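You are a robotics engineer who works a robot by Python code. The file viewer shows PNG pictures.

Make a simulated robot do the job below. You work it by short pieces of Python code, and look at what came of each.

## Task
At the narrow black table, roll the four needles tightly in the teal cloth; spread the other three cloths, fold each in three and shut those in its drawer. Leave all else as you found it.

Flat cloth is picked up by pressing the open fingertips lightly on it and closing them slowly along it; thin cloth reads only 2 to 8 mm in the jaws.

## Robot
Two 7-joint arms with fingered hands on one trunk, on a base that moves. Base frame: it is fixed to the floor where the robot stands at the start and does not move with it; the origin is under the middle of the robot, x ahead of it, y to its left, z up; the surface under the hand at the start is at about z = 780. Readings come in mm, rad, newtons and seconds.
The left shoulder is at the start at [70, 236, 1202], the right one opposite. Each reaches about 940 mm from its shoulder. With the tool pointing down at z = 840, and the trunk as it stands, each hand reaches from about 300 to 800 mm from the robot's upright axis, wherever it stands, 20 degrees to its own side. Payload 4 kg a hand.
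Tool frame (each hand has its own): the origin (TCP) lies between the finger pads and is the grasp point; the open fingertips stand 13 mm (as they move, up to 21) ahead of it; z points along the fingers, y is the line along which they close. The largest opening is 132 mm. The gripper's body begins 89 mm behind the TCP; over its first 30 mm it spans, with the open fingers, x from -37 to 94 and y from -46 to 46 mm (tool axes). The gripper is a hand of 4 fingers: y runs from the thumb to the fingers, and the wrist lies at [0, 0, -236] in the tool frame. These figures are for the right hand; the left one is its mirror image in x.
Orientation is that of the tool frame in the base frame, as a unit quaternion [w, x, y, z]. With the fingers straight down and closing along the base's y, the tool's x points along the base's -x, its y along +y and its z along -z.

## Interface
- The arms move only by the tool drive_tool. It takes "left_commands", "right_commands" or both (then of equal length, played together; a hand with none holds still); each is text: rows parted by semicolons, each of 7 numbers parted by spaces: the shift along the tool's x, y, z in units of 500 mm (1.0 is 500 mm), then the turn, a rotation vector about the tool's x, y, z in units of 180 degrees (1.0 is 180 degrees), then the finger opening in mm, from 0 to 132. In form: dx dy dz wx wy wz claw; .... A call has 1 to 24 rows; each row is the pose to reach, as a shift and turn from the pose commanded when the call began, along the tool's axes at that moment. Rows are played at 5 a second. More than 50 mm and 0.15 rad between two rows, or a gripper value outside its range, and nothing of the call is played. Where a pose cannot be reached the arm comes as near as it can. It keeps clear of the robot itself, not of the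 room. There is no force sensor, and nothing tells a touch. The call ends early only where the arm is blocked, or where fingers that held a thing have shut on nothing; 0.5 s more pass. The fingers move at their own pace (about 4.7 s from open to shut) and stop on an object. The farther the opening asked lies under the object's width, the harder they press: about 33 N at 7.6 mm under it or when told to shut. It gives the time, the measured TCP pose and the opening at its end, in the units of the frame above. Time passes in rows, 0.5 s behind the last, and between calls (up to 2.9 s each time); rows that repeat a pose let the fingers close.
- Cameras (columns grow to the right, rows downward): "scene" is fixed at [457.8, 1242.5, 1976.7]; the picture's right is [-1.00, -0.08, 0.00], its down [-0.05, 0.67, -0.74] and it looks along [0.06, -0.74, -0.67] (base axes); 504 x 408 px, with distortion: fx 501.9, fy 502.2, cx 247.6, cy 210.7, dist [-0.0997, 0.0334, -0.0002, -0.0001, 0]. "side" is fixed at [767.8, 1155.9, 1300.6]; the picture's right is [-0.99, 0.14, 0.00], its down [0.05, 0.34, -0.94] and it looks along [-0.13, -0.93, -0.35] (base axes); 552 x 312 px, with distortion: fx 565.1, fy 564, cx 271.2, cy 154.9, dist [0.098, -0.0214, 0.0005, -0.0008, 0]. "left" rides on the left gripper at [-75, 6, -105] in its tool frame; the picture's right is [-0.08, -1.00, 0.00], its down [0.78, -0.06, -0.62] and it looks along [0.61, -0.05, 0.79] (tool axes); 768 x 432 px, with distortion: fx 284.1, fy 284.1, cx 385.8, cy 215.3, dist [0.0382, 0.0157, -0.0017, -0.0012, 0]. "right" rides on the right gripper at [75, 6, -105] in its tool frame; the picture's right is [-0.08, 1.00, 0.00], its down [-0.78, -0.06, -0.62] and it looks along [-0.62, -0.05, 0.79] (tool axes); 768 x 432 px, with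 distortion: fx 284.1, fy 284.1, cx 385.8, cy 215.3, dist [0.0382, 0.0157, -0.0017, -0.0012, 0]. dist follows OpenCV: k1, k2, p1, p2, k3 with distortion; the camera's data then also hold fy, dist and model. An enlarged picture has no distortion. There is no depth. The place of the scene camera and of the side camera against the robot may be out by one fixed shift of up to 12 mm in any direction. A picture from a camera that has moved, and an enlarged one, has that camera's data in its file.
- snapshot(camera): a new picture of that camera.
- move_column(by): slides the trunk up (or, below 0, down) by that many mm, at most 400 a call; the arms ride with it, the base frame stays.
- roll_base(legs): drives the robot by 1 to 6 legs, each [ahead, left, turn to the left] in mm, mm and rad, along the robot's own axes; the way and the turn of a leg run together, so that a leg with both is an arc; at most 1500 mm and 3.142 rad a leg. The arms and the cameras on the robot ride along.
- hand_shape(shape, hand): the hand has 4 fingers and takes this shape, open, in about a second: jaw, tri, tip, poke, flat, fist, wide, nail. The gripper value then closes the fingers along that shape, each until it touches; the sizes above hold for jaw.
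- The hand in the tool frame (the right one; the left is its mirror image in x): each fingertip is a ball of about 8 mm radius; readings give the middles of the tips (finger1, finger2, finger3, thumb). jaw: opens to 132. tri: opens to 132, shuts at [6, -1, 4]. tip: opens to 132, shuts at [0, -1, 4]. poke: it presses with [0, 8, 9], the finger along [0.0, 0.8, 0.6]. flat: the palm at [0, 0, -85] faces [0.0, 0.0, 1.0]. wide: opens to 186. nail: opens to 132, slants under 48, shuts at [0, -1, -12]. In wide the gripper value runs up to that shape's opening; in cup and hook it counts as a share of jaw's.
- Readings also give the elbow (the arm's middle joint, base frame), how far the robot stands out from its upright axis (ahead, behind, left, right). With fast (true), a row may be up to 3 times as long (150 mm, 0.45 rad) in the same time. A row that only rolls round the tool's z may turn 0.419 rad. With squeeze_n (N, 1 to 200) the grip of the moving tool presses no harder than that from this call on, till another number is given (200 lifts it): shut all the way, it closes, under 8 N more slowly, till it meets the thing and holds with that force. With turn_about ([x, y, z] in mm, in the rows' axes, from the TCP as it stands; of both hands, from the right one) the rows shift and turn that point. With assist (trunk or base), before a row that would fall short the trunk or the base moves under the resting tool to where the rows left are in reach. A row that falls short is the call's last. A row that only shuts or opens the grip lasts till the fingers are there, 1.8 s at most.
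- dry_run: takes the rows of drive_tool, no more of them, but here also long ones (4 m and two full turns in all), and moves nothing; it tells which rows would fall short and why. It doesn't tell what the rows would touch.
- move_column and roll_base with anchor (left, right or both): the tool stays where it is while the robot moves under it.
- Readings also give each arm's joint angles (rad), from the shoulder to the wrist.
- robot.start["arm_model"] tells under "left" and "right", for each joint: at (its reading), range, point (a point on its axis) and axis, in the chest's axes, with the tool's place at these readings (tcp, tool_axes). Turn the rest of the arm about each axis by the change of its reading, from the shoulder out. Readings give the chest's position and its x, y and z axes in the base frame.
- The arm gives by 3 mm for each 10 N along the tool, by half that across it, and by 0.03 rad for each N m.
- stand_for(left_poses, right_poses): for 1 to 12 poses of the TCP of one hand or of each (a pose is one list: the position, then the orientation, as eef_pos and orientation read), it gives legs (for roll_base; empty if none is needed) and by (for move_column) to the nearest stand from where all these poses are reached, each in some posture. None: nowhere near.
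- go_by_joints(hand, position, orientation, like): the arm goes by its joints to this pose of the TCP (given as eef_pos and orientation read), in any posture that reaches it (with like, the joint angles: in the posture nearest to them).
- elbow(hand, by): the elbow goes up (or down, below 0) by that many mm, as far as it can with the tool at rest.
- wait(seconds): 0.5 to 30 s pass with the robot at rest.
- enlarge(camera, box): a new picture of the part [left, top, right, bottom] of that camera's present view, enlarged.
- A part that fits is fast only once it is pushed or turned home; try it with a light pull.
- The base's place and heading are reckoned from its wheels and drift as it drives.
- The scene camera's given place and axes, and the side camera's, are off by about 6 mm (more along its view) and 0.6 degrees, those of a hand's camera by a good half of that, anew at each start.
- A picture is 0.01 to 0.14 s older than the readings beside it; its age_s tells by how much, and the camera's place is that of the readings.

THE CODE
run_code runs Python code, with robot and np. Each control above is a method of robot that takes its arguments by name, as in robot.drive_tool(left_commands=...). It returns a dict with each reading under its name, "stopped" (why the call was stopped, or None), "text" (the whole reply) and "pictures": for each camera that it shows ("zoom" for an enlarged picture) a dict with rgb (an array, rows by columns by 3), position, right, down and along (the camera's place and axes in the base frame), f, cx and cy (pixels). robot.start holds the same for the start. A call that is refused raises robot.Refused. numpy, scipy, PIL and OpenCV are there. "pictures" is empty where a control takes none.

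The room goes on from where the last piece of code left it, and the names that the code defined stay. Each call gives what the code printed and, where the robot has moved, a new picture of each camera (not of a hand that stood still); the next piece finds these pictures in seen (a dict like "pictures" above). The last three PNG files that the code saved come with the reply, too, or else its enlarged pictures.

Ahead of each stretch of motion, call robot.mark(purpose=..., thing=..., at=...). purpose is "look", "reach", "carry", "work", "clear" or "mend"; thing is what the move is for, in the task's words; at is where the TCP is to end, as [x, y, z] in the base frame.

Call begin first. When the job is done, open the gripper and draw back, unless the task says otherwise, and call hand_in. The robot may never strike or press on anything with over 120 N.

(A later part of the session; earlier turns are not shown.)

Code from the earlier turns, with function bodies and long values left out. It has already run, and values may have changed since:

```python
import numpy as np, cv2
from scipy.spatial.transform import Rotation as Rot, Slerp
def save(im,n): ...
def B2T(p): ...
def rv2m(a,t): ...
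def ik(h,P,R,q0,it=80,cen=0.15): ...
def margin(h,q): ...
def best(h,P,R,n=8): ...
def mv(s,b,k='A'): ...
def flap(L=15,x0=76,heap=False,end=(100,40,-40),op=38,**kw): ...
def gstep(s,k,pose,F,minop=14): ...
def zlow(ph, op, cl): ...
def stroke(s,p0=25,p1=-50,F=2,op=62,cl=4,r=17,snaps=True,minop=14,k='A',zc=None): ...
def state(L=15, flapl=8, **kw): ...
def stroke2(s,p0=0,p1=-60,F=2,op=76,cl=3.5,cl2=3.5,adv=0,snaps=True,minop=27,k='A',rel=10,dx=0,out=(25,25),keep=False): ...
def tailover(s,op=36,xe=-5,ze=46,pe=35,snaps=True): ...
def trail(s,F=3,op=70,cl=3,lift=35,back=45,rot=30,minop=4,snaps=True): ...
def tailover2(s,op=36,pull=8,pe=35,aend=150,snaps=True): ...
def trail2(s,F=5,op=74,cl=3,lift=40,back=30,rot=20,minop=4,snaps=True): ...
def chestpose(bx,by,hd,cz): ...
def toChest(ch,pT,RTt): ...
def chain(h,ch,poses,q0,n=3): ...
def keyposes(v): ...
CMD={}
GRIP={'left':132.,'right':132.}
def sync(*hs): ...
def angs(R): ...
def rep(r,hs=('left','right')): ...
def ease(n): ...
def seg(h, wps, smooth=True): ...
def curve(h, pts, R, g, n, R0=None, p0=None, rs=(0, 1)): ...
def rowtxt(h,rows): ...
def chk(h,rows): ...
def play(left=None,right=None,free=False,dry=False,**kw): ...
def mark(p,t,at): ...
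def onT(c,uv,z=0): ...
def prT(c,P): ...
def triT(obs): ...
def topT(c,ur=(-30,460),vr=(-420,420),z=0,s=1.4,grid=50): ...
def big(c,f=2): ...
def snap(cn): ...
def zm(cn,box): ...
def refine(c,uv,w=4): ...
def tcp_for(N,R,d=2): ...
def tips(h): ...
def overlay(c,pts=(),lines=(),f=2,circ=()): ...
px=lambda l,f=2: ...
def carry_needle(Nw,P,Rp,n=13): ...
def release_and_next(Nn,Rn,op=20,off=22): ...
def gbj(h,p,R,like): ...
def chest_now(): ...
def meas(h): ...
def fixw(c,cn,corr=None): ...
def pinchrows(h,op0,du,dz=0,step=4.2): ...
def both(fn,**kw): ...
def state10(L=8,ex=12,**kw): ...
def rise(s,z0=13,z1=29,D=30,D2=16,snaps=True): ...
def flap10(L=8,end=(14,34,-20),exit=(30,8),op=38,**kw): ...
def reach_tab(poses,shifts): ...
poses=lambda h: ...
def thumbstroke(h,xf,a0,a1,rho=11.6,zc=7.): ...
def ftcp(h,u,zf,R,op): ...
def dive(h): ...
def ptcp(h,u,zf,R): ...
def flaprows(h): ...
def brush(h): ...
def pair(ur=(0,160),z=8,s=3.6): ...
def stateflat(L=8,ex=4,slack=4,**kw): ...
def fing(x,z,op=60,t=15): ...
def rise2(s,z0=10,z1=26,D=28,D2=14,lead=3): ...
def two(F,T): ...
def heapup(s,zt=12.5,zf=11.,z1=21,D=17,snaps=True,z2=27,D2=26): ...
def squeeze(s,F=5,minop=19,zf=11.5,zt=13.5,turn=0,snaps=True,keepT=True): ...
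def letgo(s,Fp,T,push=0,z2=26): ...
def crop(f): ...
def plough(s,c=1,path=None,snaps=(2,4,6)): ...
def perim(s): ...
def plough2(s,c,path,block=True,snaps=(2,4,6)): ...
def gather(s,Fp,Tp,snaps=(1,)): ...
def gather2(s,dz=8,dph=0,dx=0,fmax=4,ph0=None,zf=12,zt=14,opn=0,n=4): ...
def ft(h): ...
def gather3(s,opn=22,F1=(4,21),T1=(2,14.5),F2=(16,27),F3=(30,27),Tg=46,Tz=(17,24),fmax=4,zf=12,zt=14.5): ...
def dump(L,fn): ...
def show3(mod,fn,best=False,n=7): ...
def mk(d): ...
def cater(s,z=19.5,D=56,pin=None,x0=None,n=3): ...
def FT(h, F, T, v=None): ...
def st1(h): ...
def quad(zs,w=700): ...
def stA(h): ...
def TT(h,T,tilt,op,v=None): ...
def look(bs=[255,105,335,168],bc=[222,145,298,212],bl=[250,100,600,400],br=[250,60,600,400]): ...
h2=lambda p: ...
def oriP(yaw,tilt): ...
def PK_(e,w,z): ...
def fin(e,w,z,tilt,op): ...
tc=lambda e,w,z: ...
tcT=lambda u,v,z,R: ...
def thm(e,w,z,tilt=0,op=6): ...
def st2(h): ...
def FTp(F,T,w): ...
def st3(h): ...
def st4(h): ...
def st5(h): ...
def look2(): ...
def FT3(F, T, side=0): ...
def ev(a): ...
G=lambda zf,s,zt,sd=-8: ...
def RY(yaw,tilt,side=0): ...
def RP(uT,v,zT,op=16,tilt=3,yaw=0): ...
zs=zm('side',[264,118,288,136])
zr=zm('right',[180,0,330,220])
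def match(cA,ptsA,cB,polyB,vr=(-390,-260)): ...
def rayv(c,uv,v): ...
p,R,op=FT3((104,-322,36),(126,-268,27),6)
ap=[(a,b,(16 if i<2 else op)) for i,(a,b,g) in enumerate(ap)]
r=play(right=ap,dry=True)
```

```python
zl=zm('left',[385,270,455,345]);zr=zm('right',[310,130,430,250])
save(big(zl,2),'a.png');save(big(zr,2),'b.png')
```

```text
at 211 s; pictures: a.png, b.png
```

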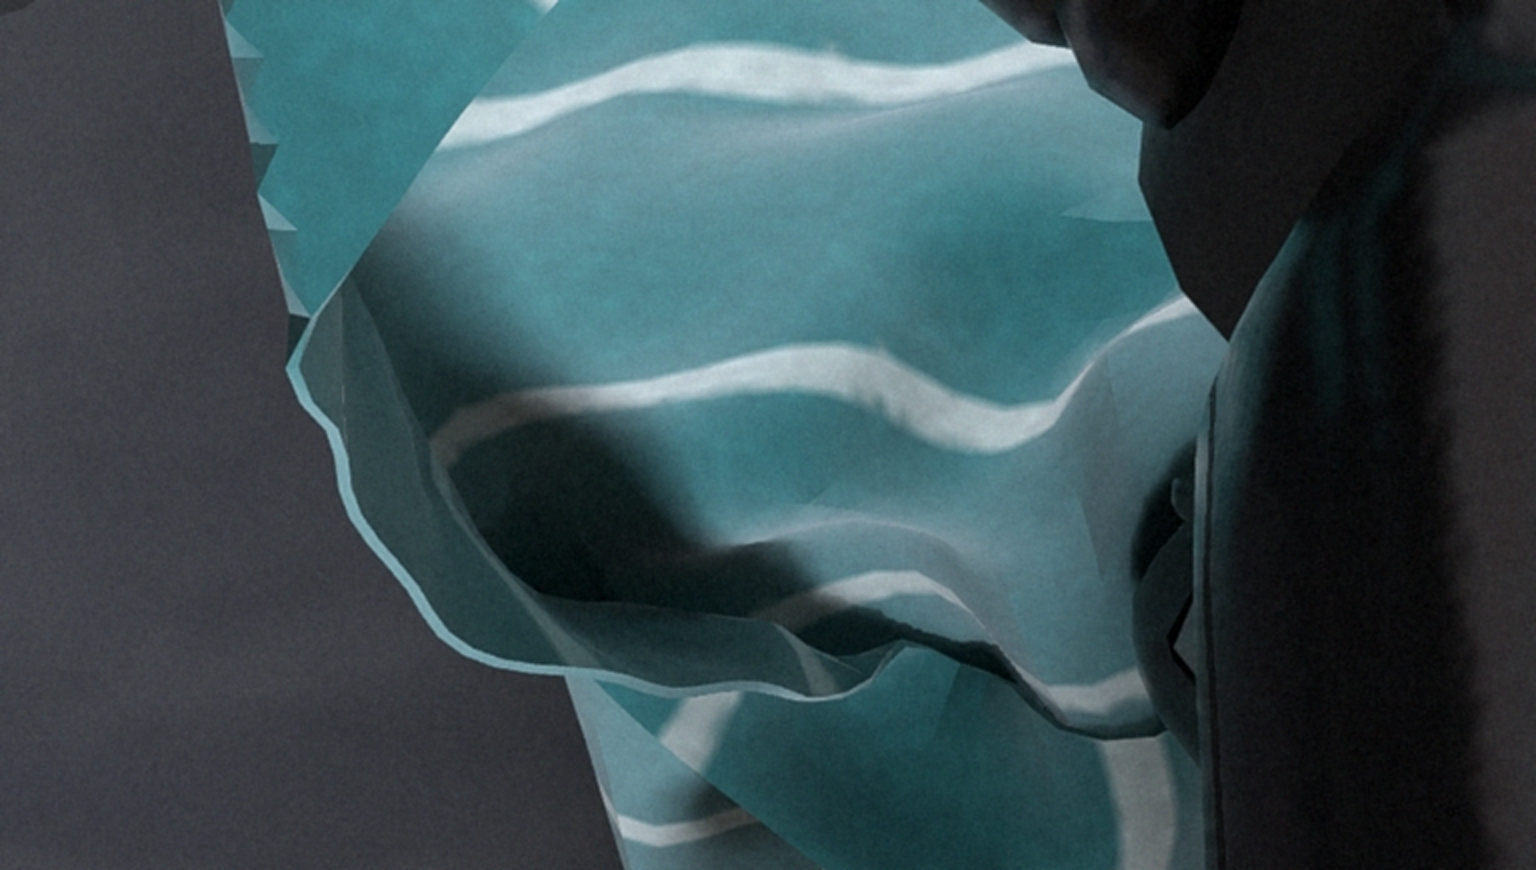

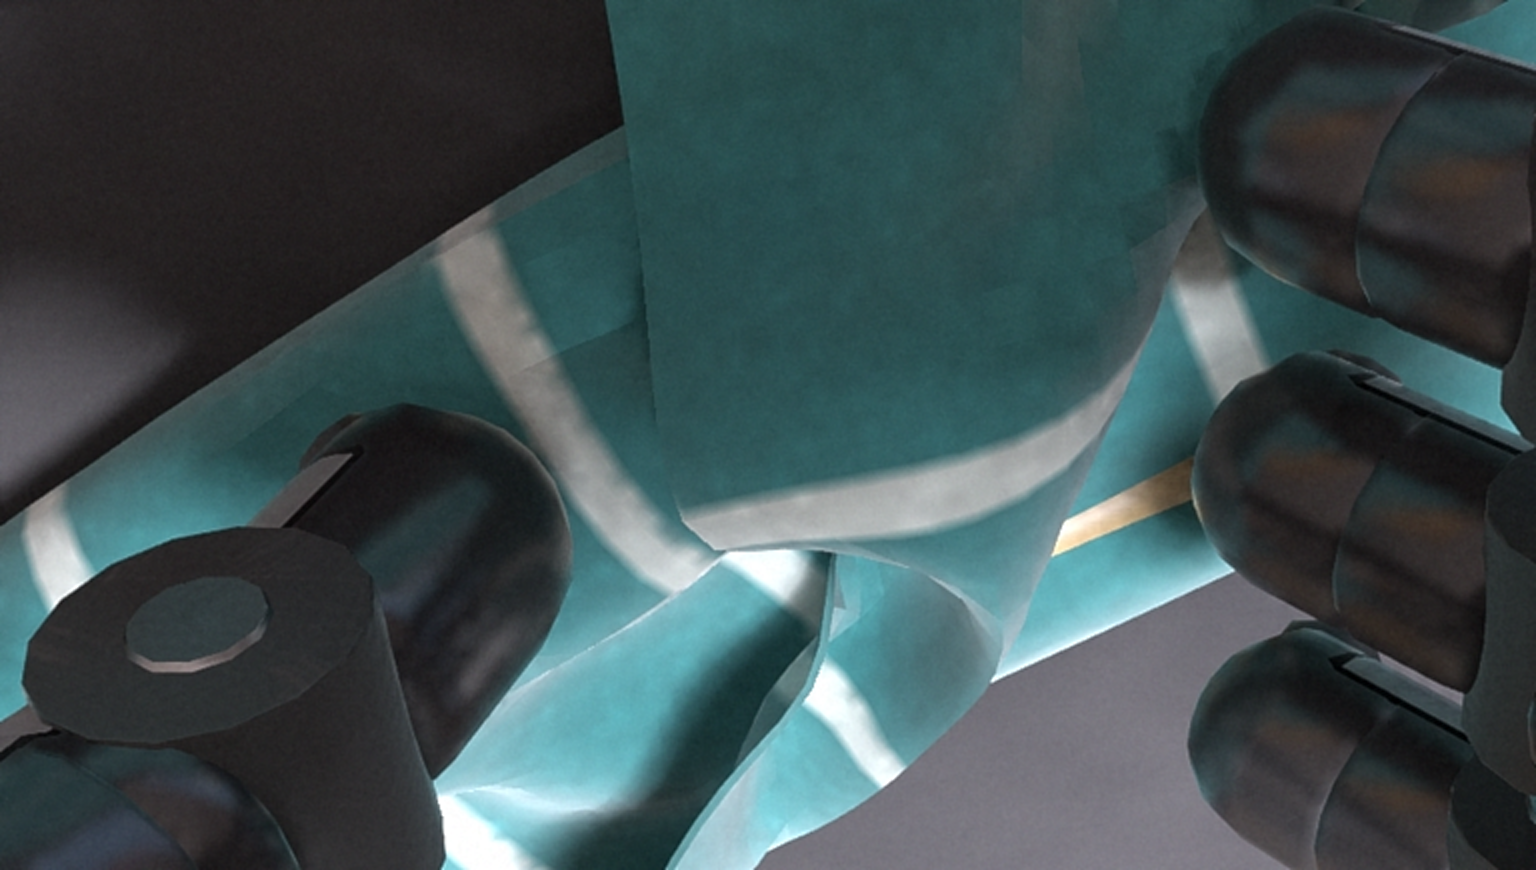

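```python
print(triT([(zl,h2((1135,740))),(zr,h2((700,532)))]))
print(triT([(zl,h2((1075,708))),(zr,h2((685,578)))]))
print(triT([(zl,h2((820,697))),(zr,h2((815,680)))]))
for p_ in[(620,100),(640,250),(660,420)]:
    print([np.ravel(onT(zr,h2(p_),z)).round(0).tolist() for z in(12,18,24)])
print([np.ravel(onT(zr,h2(p_),8)).round(0).tolist() for p_ in[(470,220),(40,500)]])
```

```text
(array([ 119.2, -280.2,   23.6]), [1.5, 1.5])
(array([ 115.2, -276.8,   22.3]), [1.5, 1.5])
(array([  97. , -278.3,   18.3]), [1.5, 1.5])
[[142.0, -290.0, 12.0], [145.0, -292.0, 18.0], [148.0, -293.0, 24.0]]
[[132.0, -286.0, 12.0], [135.0, -287.0, 18.0], [139.0, -289.0, 24.0]]
[[119.0, -280.0, 12.0], [123.0, -281.0, 18.0], [127.0, -283.0, 24.0]]
[[138.0, -276.0, 8.0], [135.0, -238.0, 8.0]]
at 211 s; pictures: none, as the robot has not moved
```

```python
W=[((104,-321,35),(126.5,-267,23)),((104,-321,34),(126.5,-268,20)),((104,-321,33),(126,-273,19.5)),((104,-321,33),(125.5,-278,19.5)),((104,-321,32),(125,-283,20)),((104,-321,31),(124,-288,21.5)),((104,-321,29),(122.5,-293,24))]
w=[FT3(a,b,s) for (a,b),s in zip(W,[2,-2,-6,-8,-8,-8,-8])]
print(chk('right',w),[round(x[2],1) for x in w])
mark('work','teal cloth, right corner',w[-1][0]);play(right=w,squeeze_n=12)
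print(tips('right').round(1))
save(quad([zm('left',[375,260,475,355]),zm('right',[290,100,490,290]),zm('side',[258,116,304,150]),zm('scene',[236,150,290,200])]),'z.png')
```

```text
[2.99  0.098] [41.7, 41.2, 36.5, 31.9, 27.0, 21.7, 15.9]
right t=212.9 [ 113.1 -306.6   32. ] {'tilt': 1.3, 'side': -13.0, 'yaw': -123.8} open 14.9 err [0.5 0.3 0.9] q [ 1.9   0.09 -2.21  1.77 -1.14  0.14 -1.19]
[[ 127.1 -328.    34.3]
 [ 107.  -317.4   31.3]
 [  88.2 -303.9   27.3]
 [ 117.8 -300.2   31.4]]
at 213 s; pictures: scene, right, side, z.png
```

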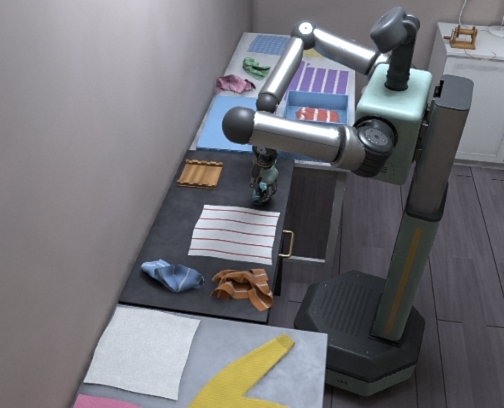

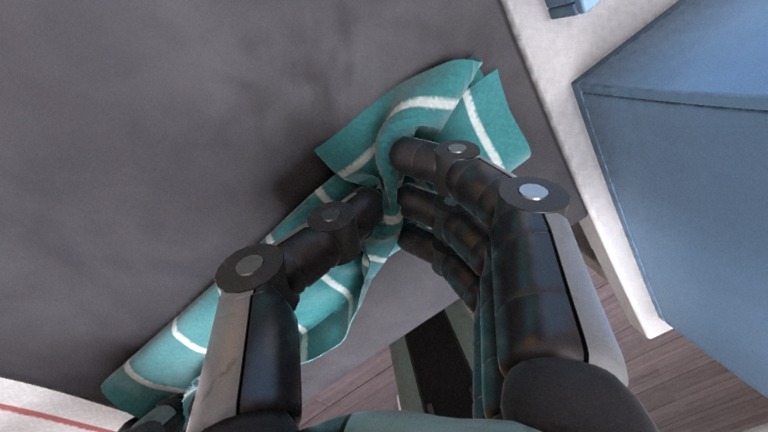

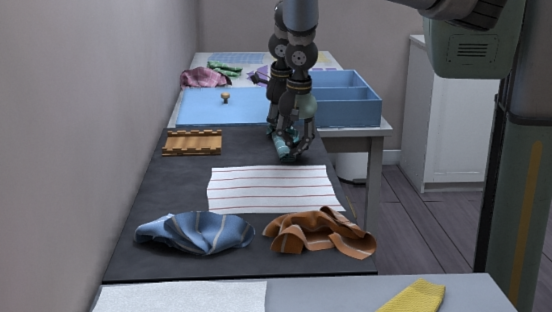

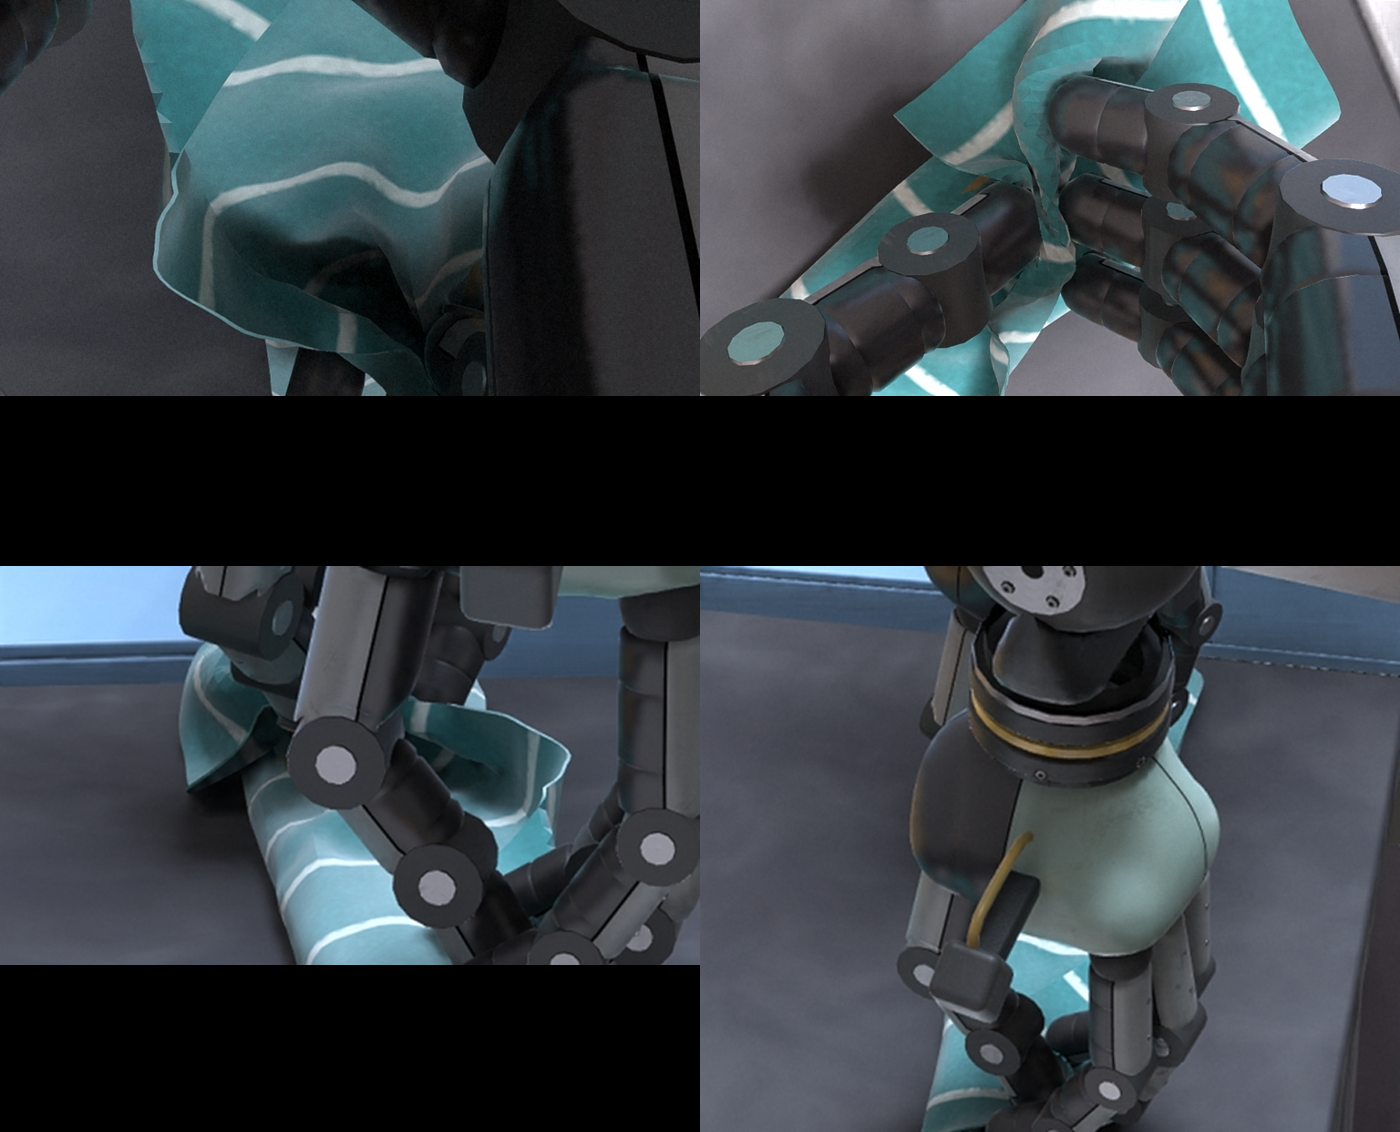

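```python
Rb=RY(-12,2,0);g=GRIP['right']
r2=curve('right',[tcT(105,-314,39,Rb),tcT(90,-321,40,Rb),tcT(78,-323,33,Rb)],Rb,g,13,rs=(0,.95))
print(chk('right',r2))
mark('work','teal cloth, right corner',r2[-1][0]);play(right=r2,squeeze_n=12)
print(tips('right').round(1))
save(quad([zm('left',[350,240,480,375]),zm('right',[220,0,500,300]),zm('side',[258,112,310,160]),zm('scene',[236,150,290,200])]),'z.png')
```

```text
[4.861 0.099]
right t=216.4 [  77.4 -322.    37.9] {'tilt': 2.3, 'side': -0.4, 'yaw': 168.2} open 7.0 err [ 0.5  0.7 -0.1] q [ 1.81  0.44 -2.04  1.98 -1.14  0.01 -0.09]
[[  62.  -342.2   32.3]
 [  65.6 -319.6   32.3]
 [  71.1 -296.3   32.9]
 [  89.3 -325.2   34.6]]
at 216 s; pictures: scene, right, side, z.png
```

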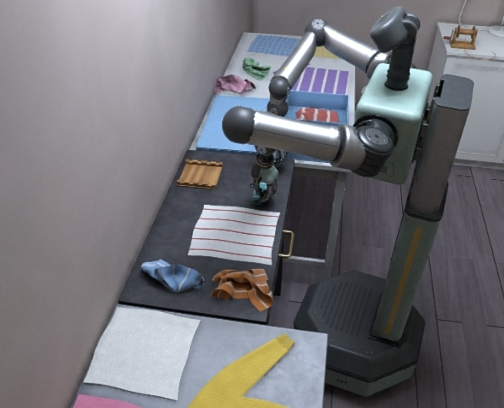

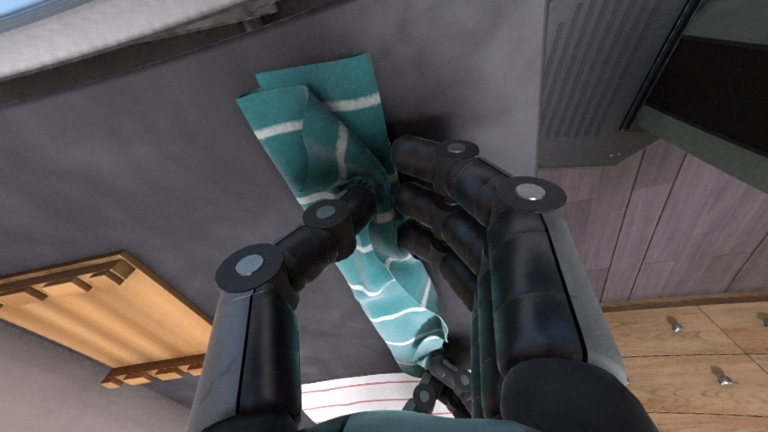

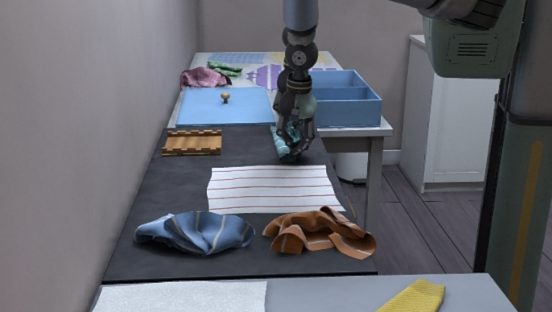

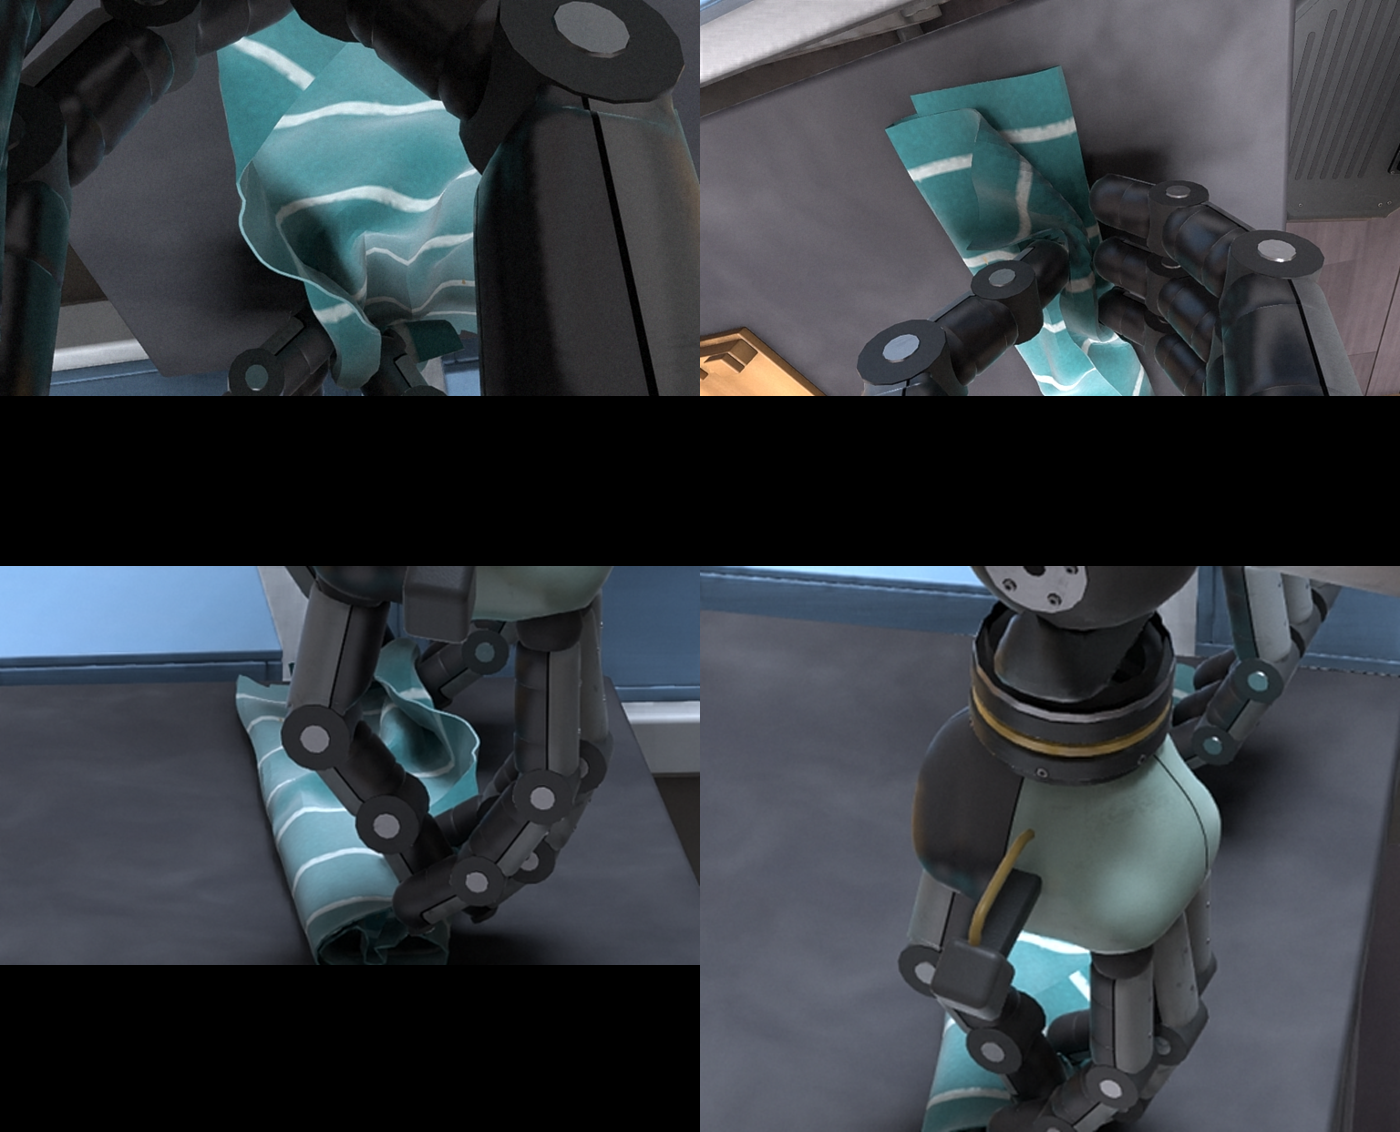

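```python
zl=zm('left',[385,300,465,385]);zr=zm('right',[230,50,410,240])
save(big(zl,2),'a.png');save(big(zr,2),'b.png')
cl=snap('left');cr=snap('right')
save(np.hstack([topT(cl,(20,200),(-330,-70),16,2.8,10),topT(cr,(20,200),(-400,-130),16,2.8,10)]),'pair.png')
```

```text
at 216 s; pictures: a.png, b.png, pair.png
```

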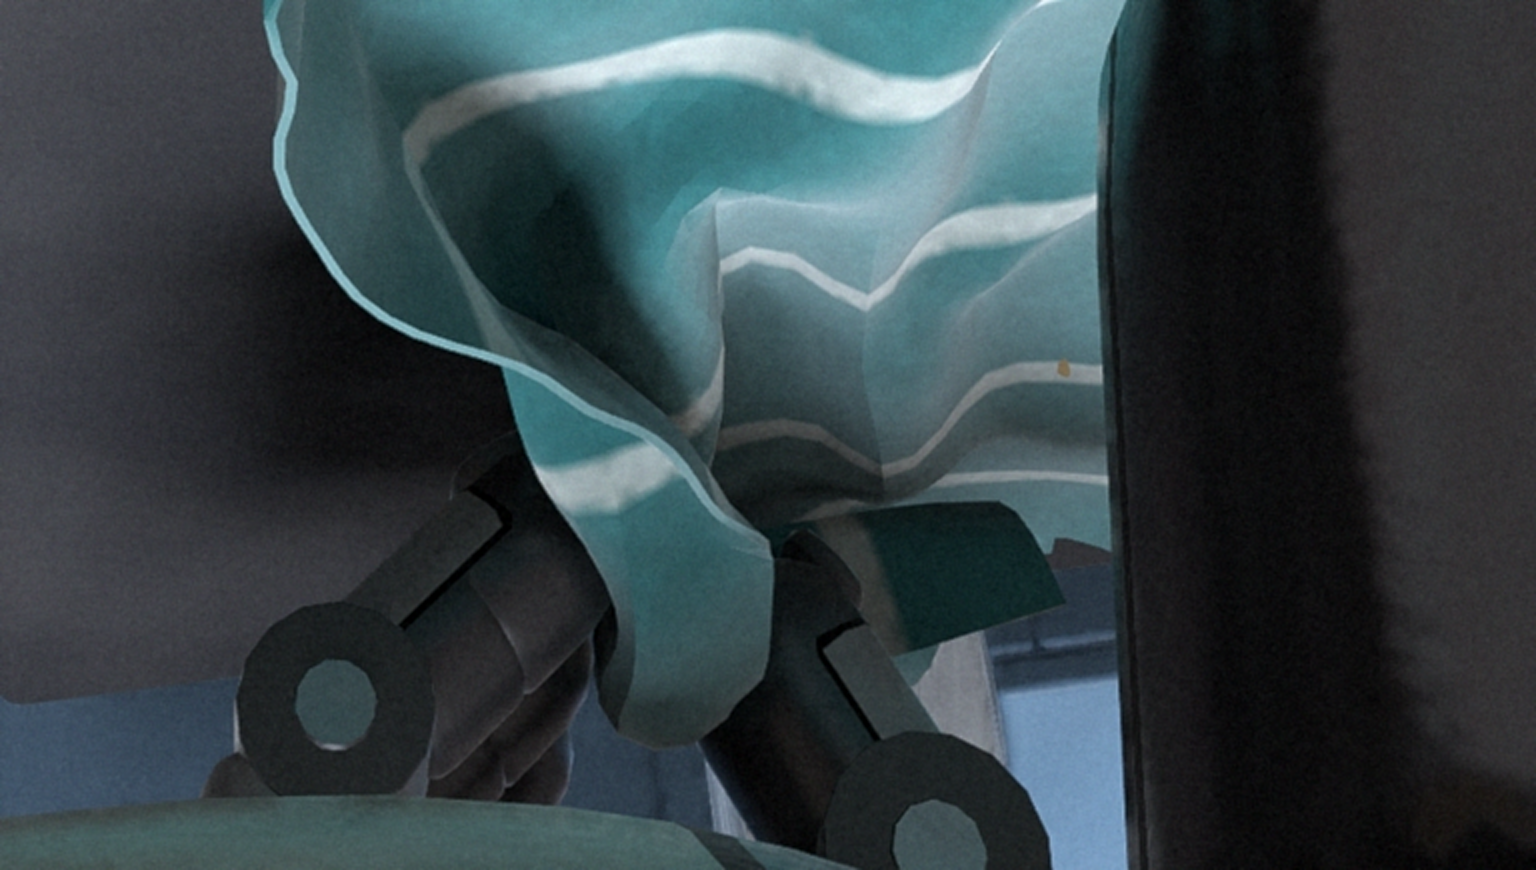

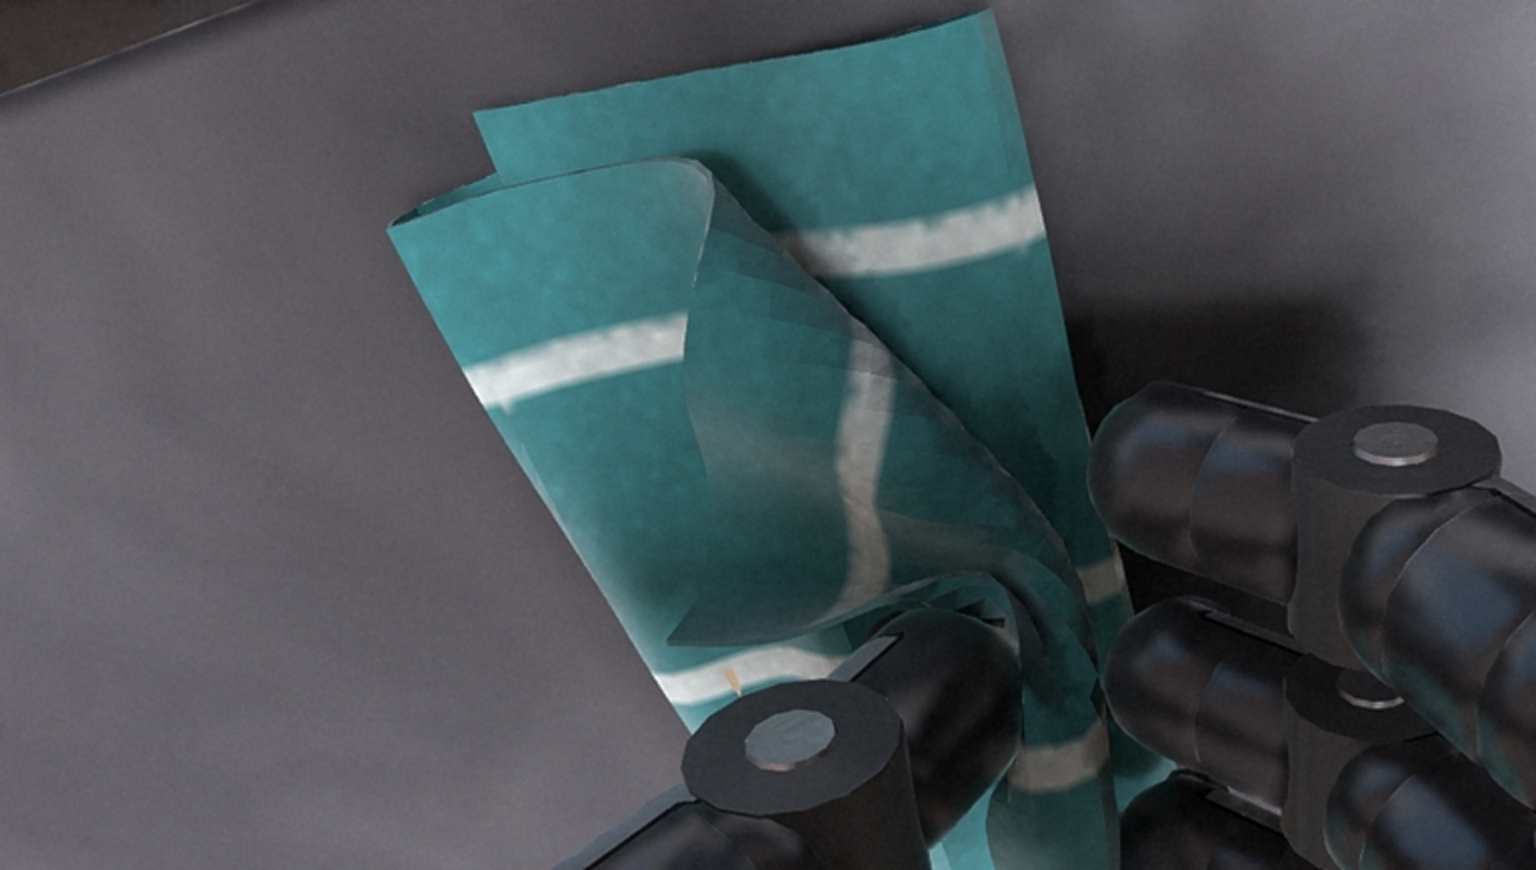

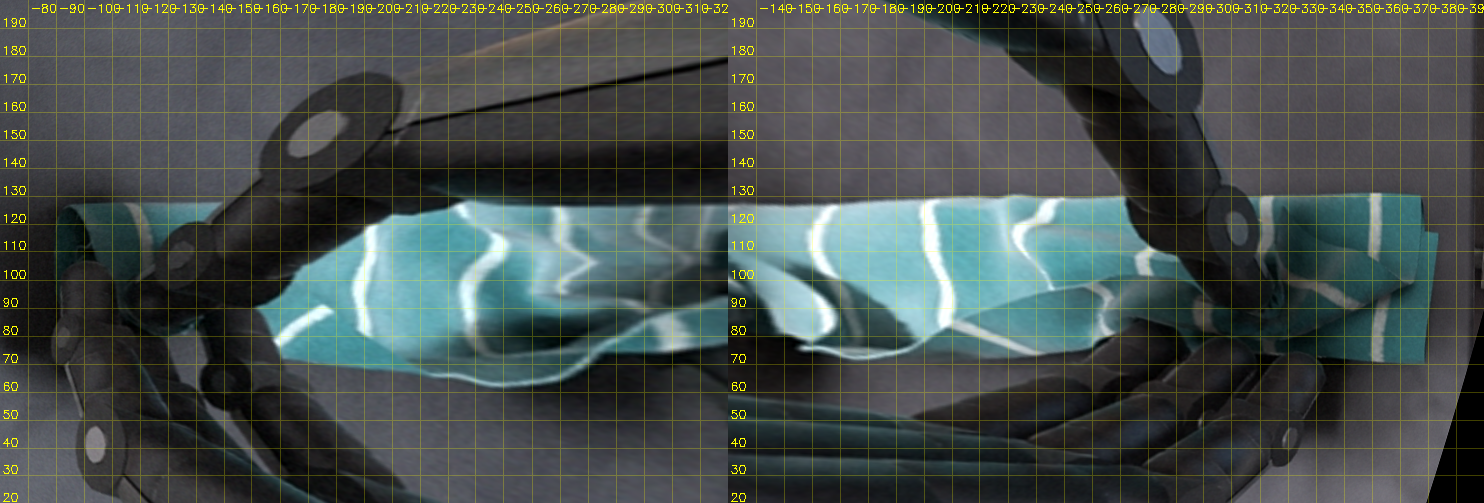

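```python
print(triT([(zl,h2((1063,602))),(zr,h2((668,642)))]))
print(triT([(zl,h2((895,650))),(zr,h2((850,610)))]))
print(triT([(zl,h2((1003,503))),(zr,h2((705,480)))]))
for p_ in[(705,170),(860,325),(1050,530),(390,228),(990,10)]:
    print(p_,[np.ravel(onT(zr,h2(p_),z)).round(0).tolist() for z in(8,16,24)])
```

```text
(array([ 121.1, -332.5,   23.8]), [0.3, 0.3])
(array([ 102.5, -331.8,   25.5]), [2.2, 2.2])
(array([ 116.9, -343.1,    9.5]), [1.1, 1.1])
(705, 170) [[102.0, -372.0, 8.0], [99.0, -374.0, 16.0], [96.0, -375.0, 24.0]]
(860, 325) [[93.0, -354.0, 8.0], [91.0, -357.0, 16.0], [88.0, -359.0, 24.0]]
(1050, 530) [[81.0, -326.0, 8.0], [79.0, -330.0, 16.0], [78.0, -335.0, 24.0]]
(390, 228) [[135.0, -376.0, 8.0], [130.0, -377.0, 16.0], [125.0, -378.0, 24.0]]
(990, 10) [[71.0, -377.0, 8.0], [70.0, -379.0, 16.0], [69.0, -380.0, 24.0]]
at 216 s; pictures: none, as the robot has not moved
```

```python
W=[((64,-320,32),(98,-323,34),0),((64,-322,32),(103,-320,33),0),((65,-326,31),(108,-317,32),0),((66,-332,30),(114,-314,31),0),((67,-339,29),(119,-312,29),0),((68,-346,28),(124,-312,26),0),((70,-351,27),(127,-314,23),0),((71,-352,27),(126,-318,21.5),0),
((71,-352,27),(122,-323,21.5),0),((71,-352,27),(117,-327,21.5),0),((71,-352,27),(112,-331,22),0),((71,-352,28),(107,-334,23.5),0),((71,-352,29),(103,-337,26),0),((71,-352,30),(99,-339,29),0)]
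w=[FT3(*a) for a in W]
print(chk('right',w),[round(x[2],1) for x in w])
mark('work','teal cloth, right corner',w[-1][0]);play(right=w,squeeze_n=12)
print(tips('right').round(1))
save(quad([zm('left',[350,240,480,385]),zm('right',[250,50,500,300]),zm('side',[258,112,310,160]),zm('scene',[236,150,290,200])]),'z.png')
```

```text
[5.092 0.155] [16.2, 21.1, 25.9, 33.3, 40.6, 47.5, 50.1, 46.9, 40.9, 34.6, 28.3, 22.5, 17.5, 12.9]
Traceback (most recent call last):
  File "code162", line 5, in <module>
    mark('work','teal cloth, right corner',w[-1][0]);play(right=w,squeeze_n=12)
                                                     ~~~~^^^^^^^^^^^^^^^^^^^^^^
  File "code23", line 51, in play
    r=robot.drive_tool(**a,**kw)
Refused: row 3 steps farther than a row can; nothing moved
at 216 s; pictures: scene, side
```

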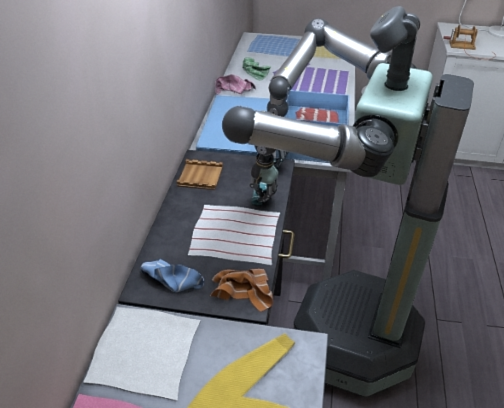

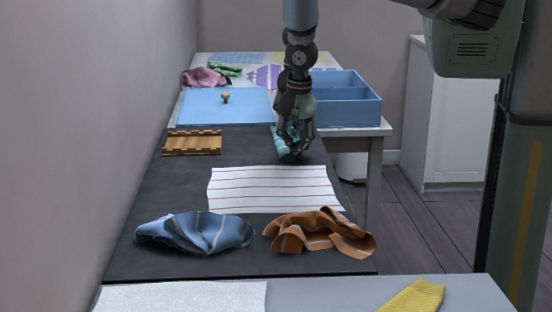

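```python
def dens(h,rows,dp=45,da=.14,dg=7.5):
    out=[];p0,R0=CMD[h];g0=GRIP[h]
    for p,R,g in rows:
        rv=Rot.from_matrix(R0.T@R).as_rotvec();n=int(np.ceil(max(np.linalg.norm(p-p0)/dp,np.linalg.norm(rv)/da,abs(g-g0)/dg,1e-6)))
        for s in np.arange(1,n+1)/n: out.append((p0+(p-p0)*s,R0@Rot.from_rotvec(rv*s).as_matrix(),g0+(g-g0)*s))
        p0,R0,g0=p,R,g
    return out
W[2]=((65,-325,31),(108,-318,32),0);w=[FT3(*a) for a in W]
w1=dens('right',w[:7]);print(len(w1))
mark('reach','teal cloth, right corner',w1[-1][0]);play(right=w1,squeeze_n=12)
print(tips('right').round(1))
zl=zm('left',[375,270,480,385]);zr=zm('right',[280,70,480,270])
save(quad([zl,zr,zm('side',[258,112,310,160]),zm('scene',[236,150,290,200])]),'z.png')
```

```text
9
right t=218.8 [  98.9 -332.    30. ] {'tilt': -3.5, 'side': -2.2, 'yaw': -147.0} open 46.2 err [1.  0.9 0.4] q [ 1.86  0.33 -2.16  1.81 -1.09  0.2  -0.95]
[[  83.8 -370.1   27.5]
 [  71.4 -350.1   26.2]
 [  59.4 -330.3   27.3]
 [ 125.5 -314.8   23.7]]
at 219 s; pictures: scene, right, side, z.png
```

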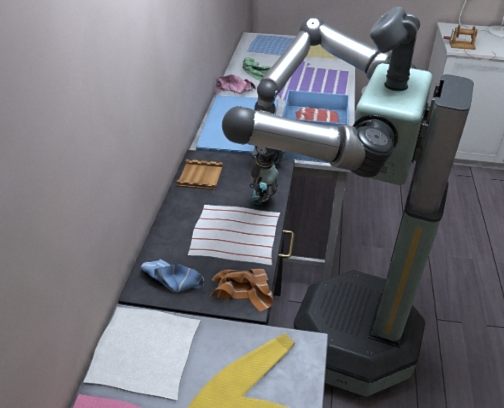

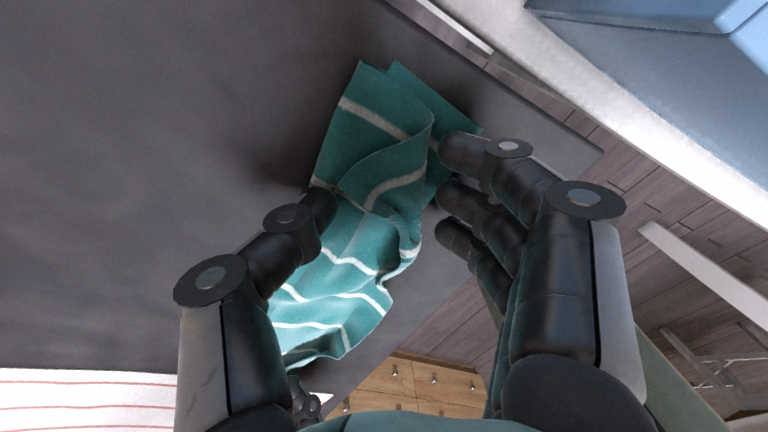

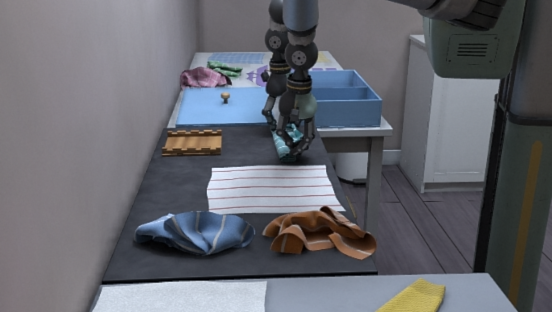

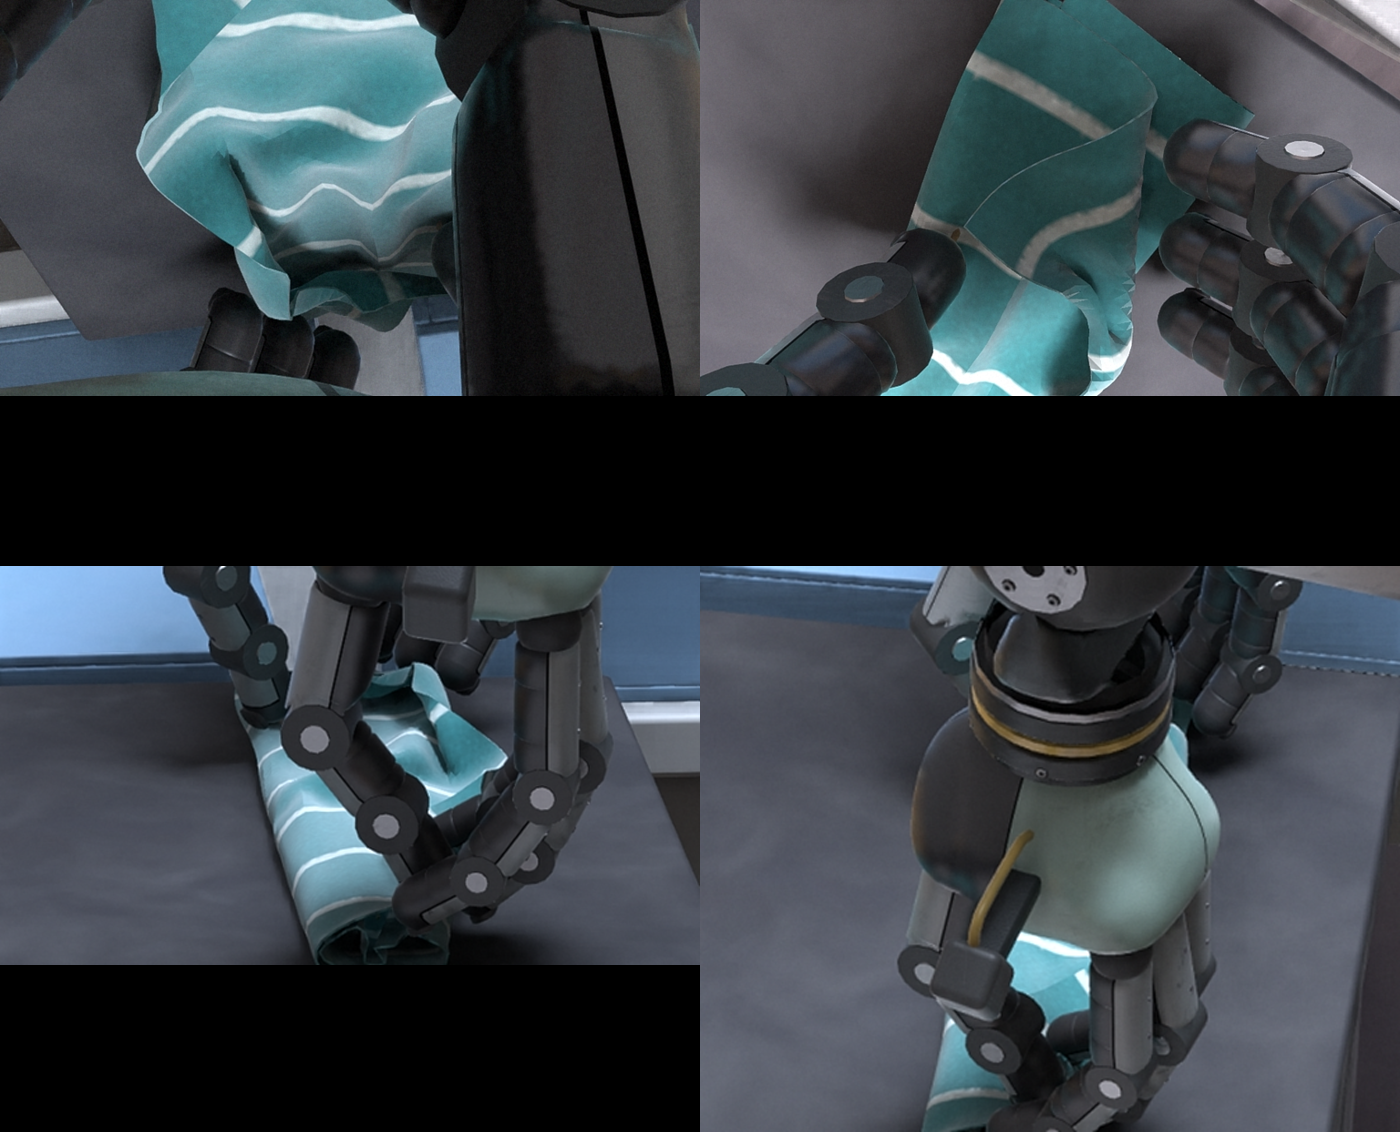

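```python
zl=zm('left',[405,335,465,375]);zr=zm('right',[315,110,435,240])
save(big(zl,2),'a.png');save(big(zr,2),'b.png')
```

```text
at 219 s; pictures: a.png, b.png
```

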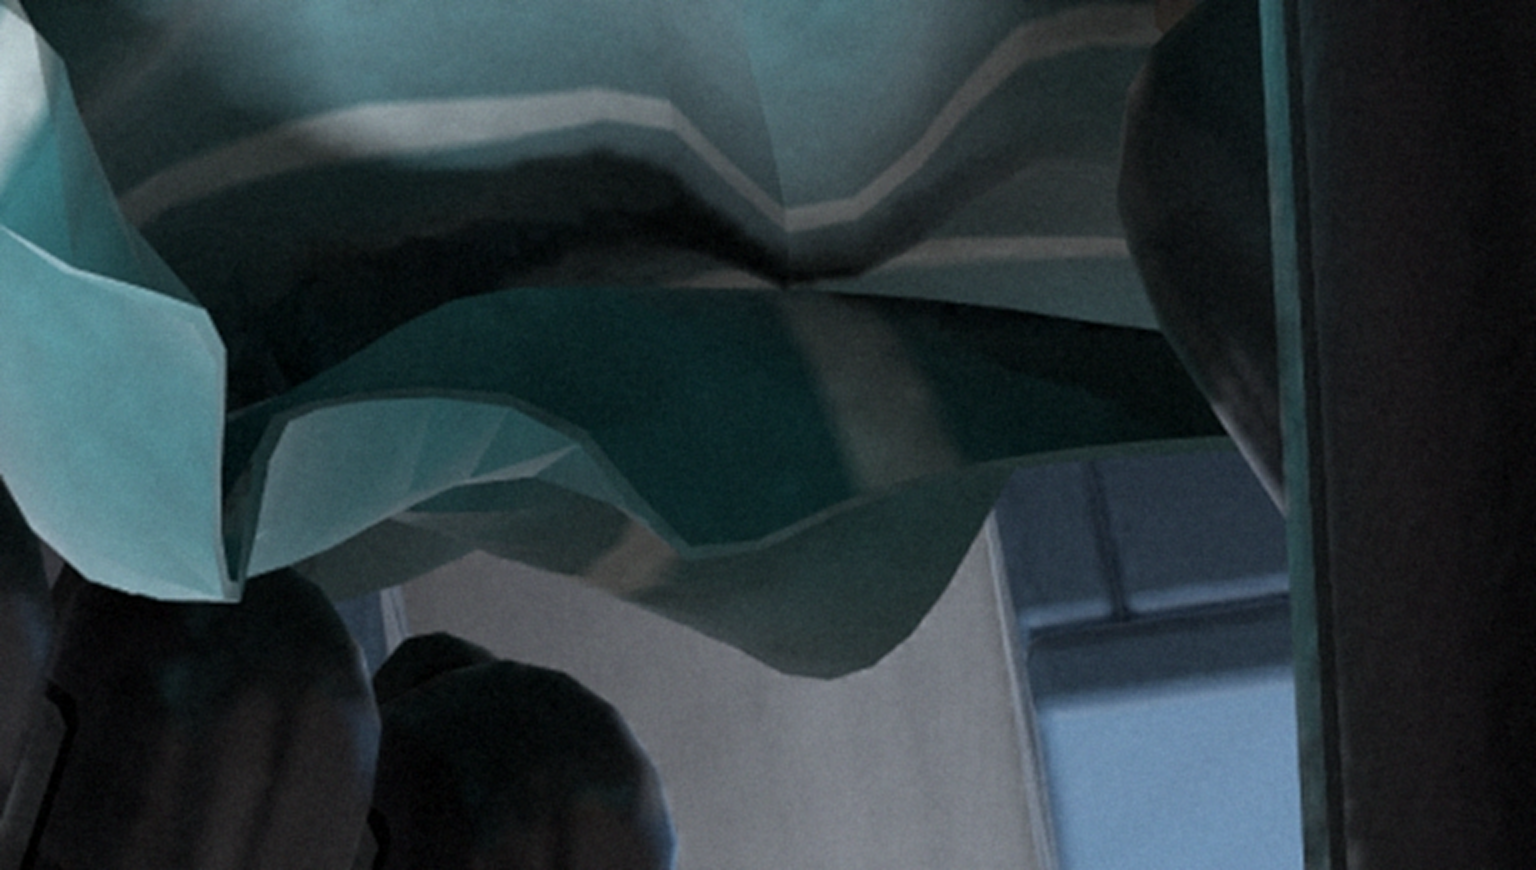

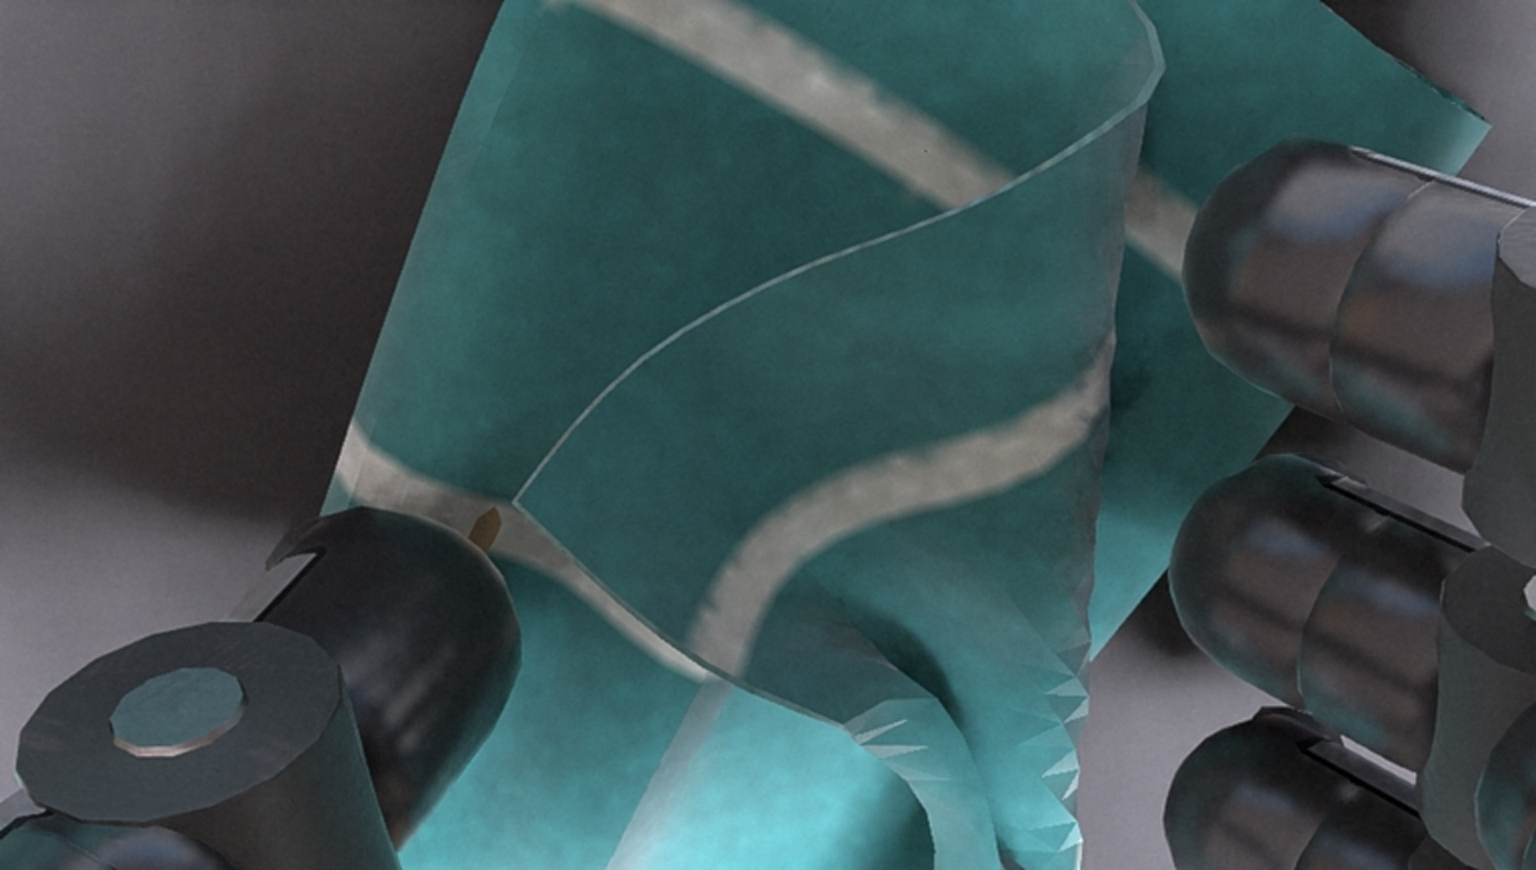

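```python
print(triT([(zl,h2((905,483))),(zr,h2((722,675)))]))
match(zr,[h2(p) for p in[(515,502),(600,580),(850,730)]],zl,h2([(690,550),(905,483),(1020,462),(1220,440),(1400,420)]),vr=(-345,-305))
match(zr,[h2(p) for p in[(600,402),(700,325),(850,250)]],zl,h2([(780,288),(1000,305),(1160,330),(1400,400)]),vr=(-365,-305))
print(triT([(zl,h2((800,215))),(zr,h2((700,672)))]))
```

```text
(array([ 107.6, -322.5,   25.1]), [1.5, 1.5])
[257.5 251. ] [ 124.  -328.    22.7] 2.6
[300. 290.] [ 116.5 -325.    23.2] 2.9
[425. 365.] [  96.1 -323.    26.8] 39.4
[300. 201.] [ 120.4 -333.5   15.1] 1.9
[350.  162.5] [ 115.8 -340.    11.1] 0.9
[425. 125.] [ 107.8 -348.     6.7] 6.4
(array([ 105.5, -315.9,   15.9]), [1.1, 1.1])
at 219 s; pictures: none, as the robot has not moved
```

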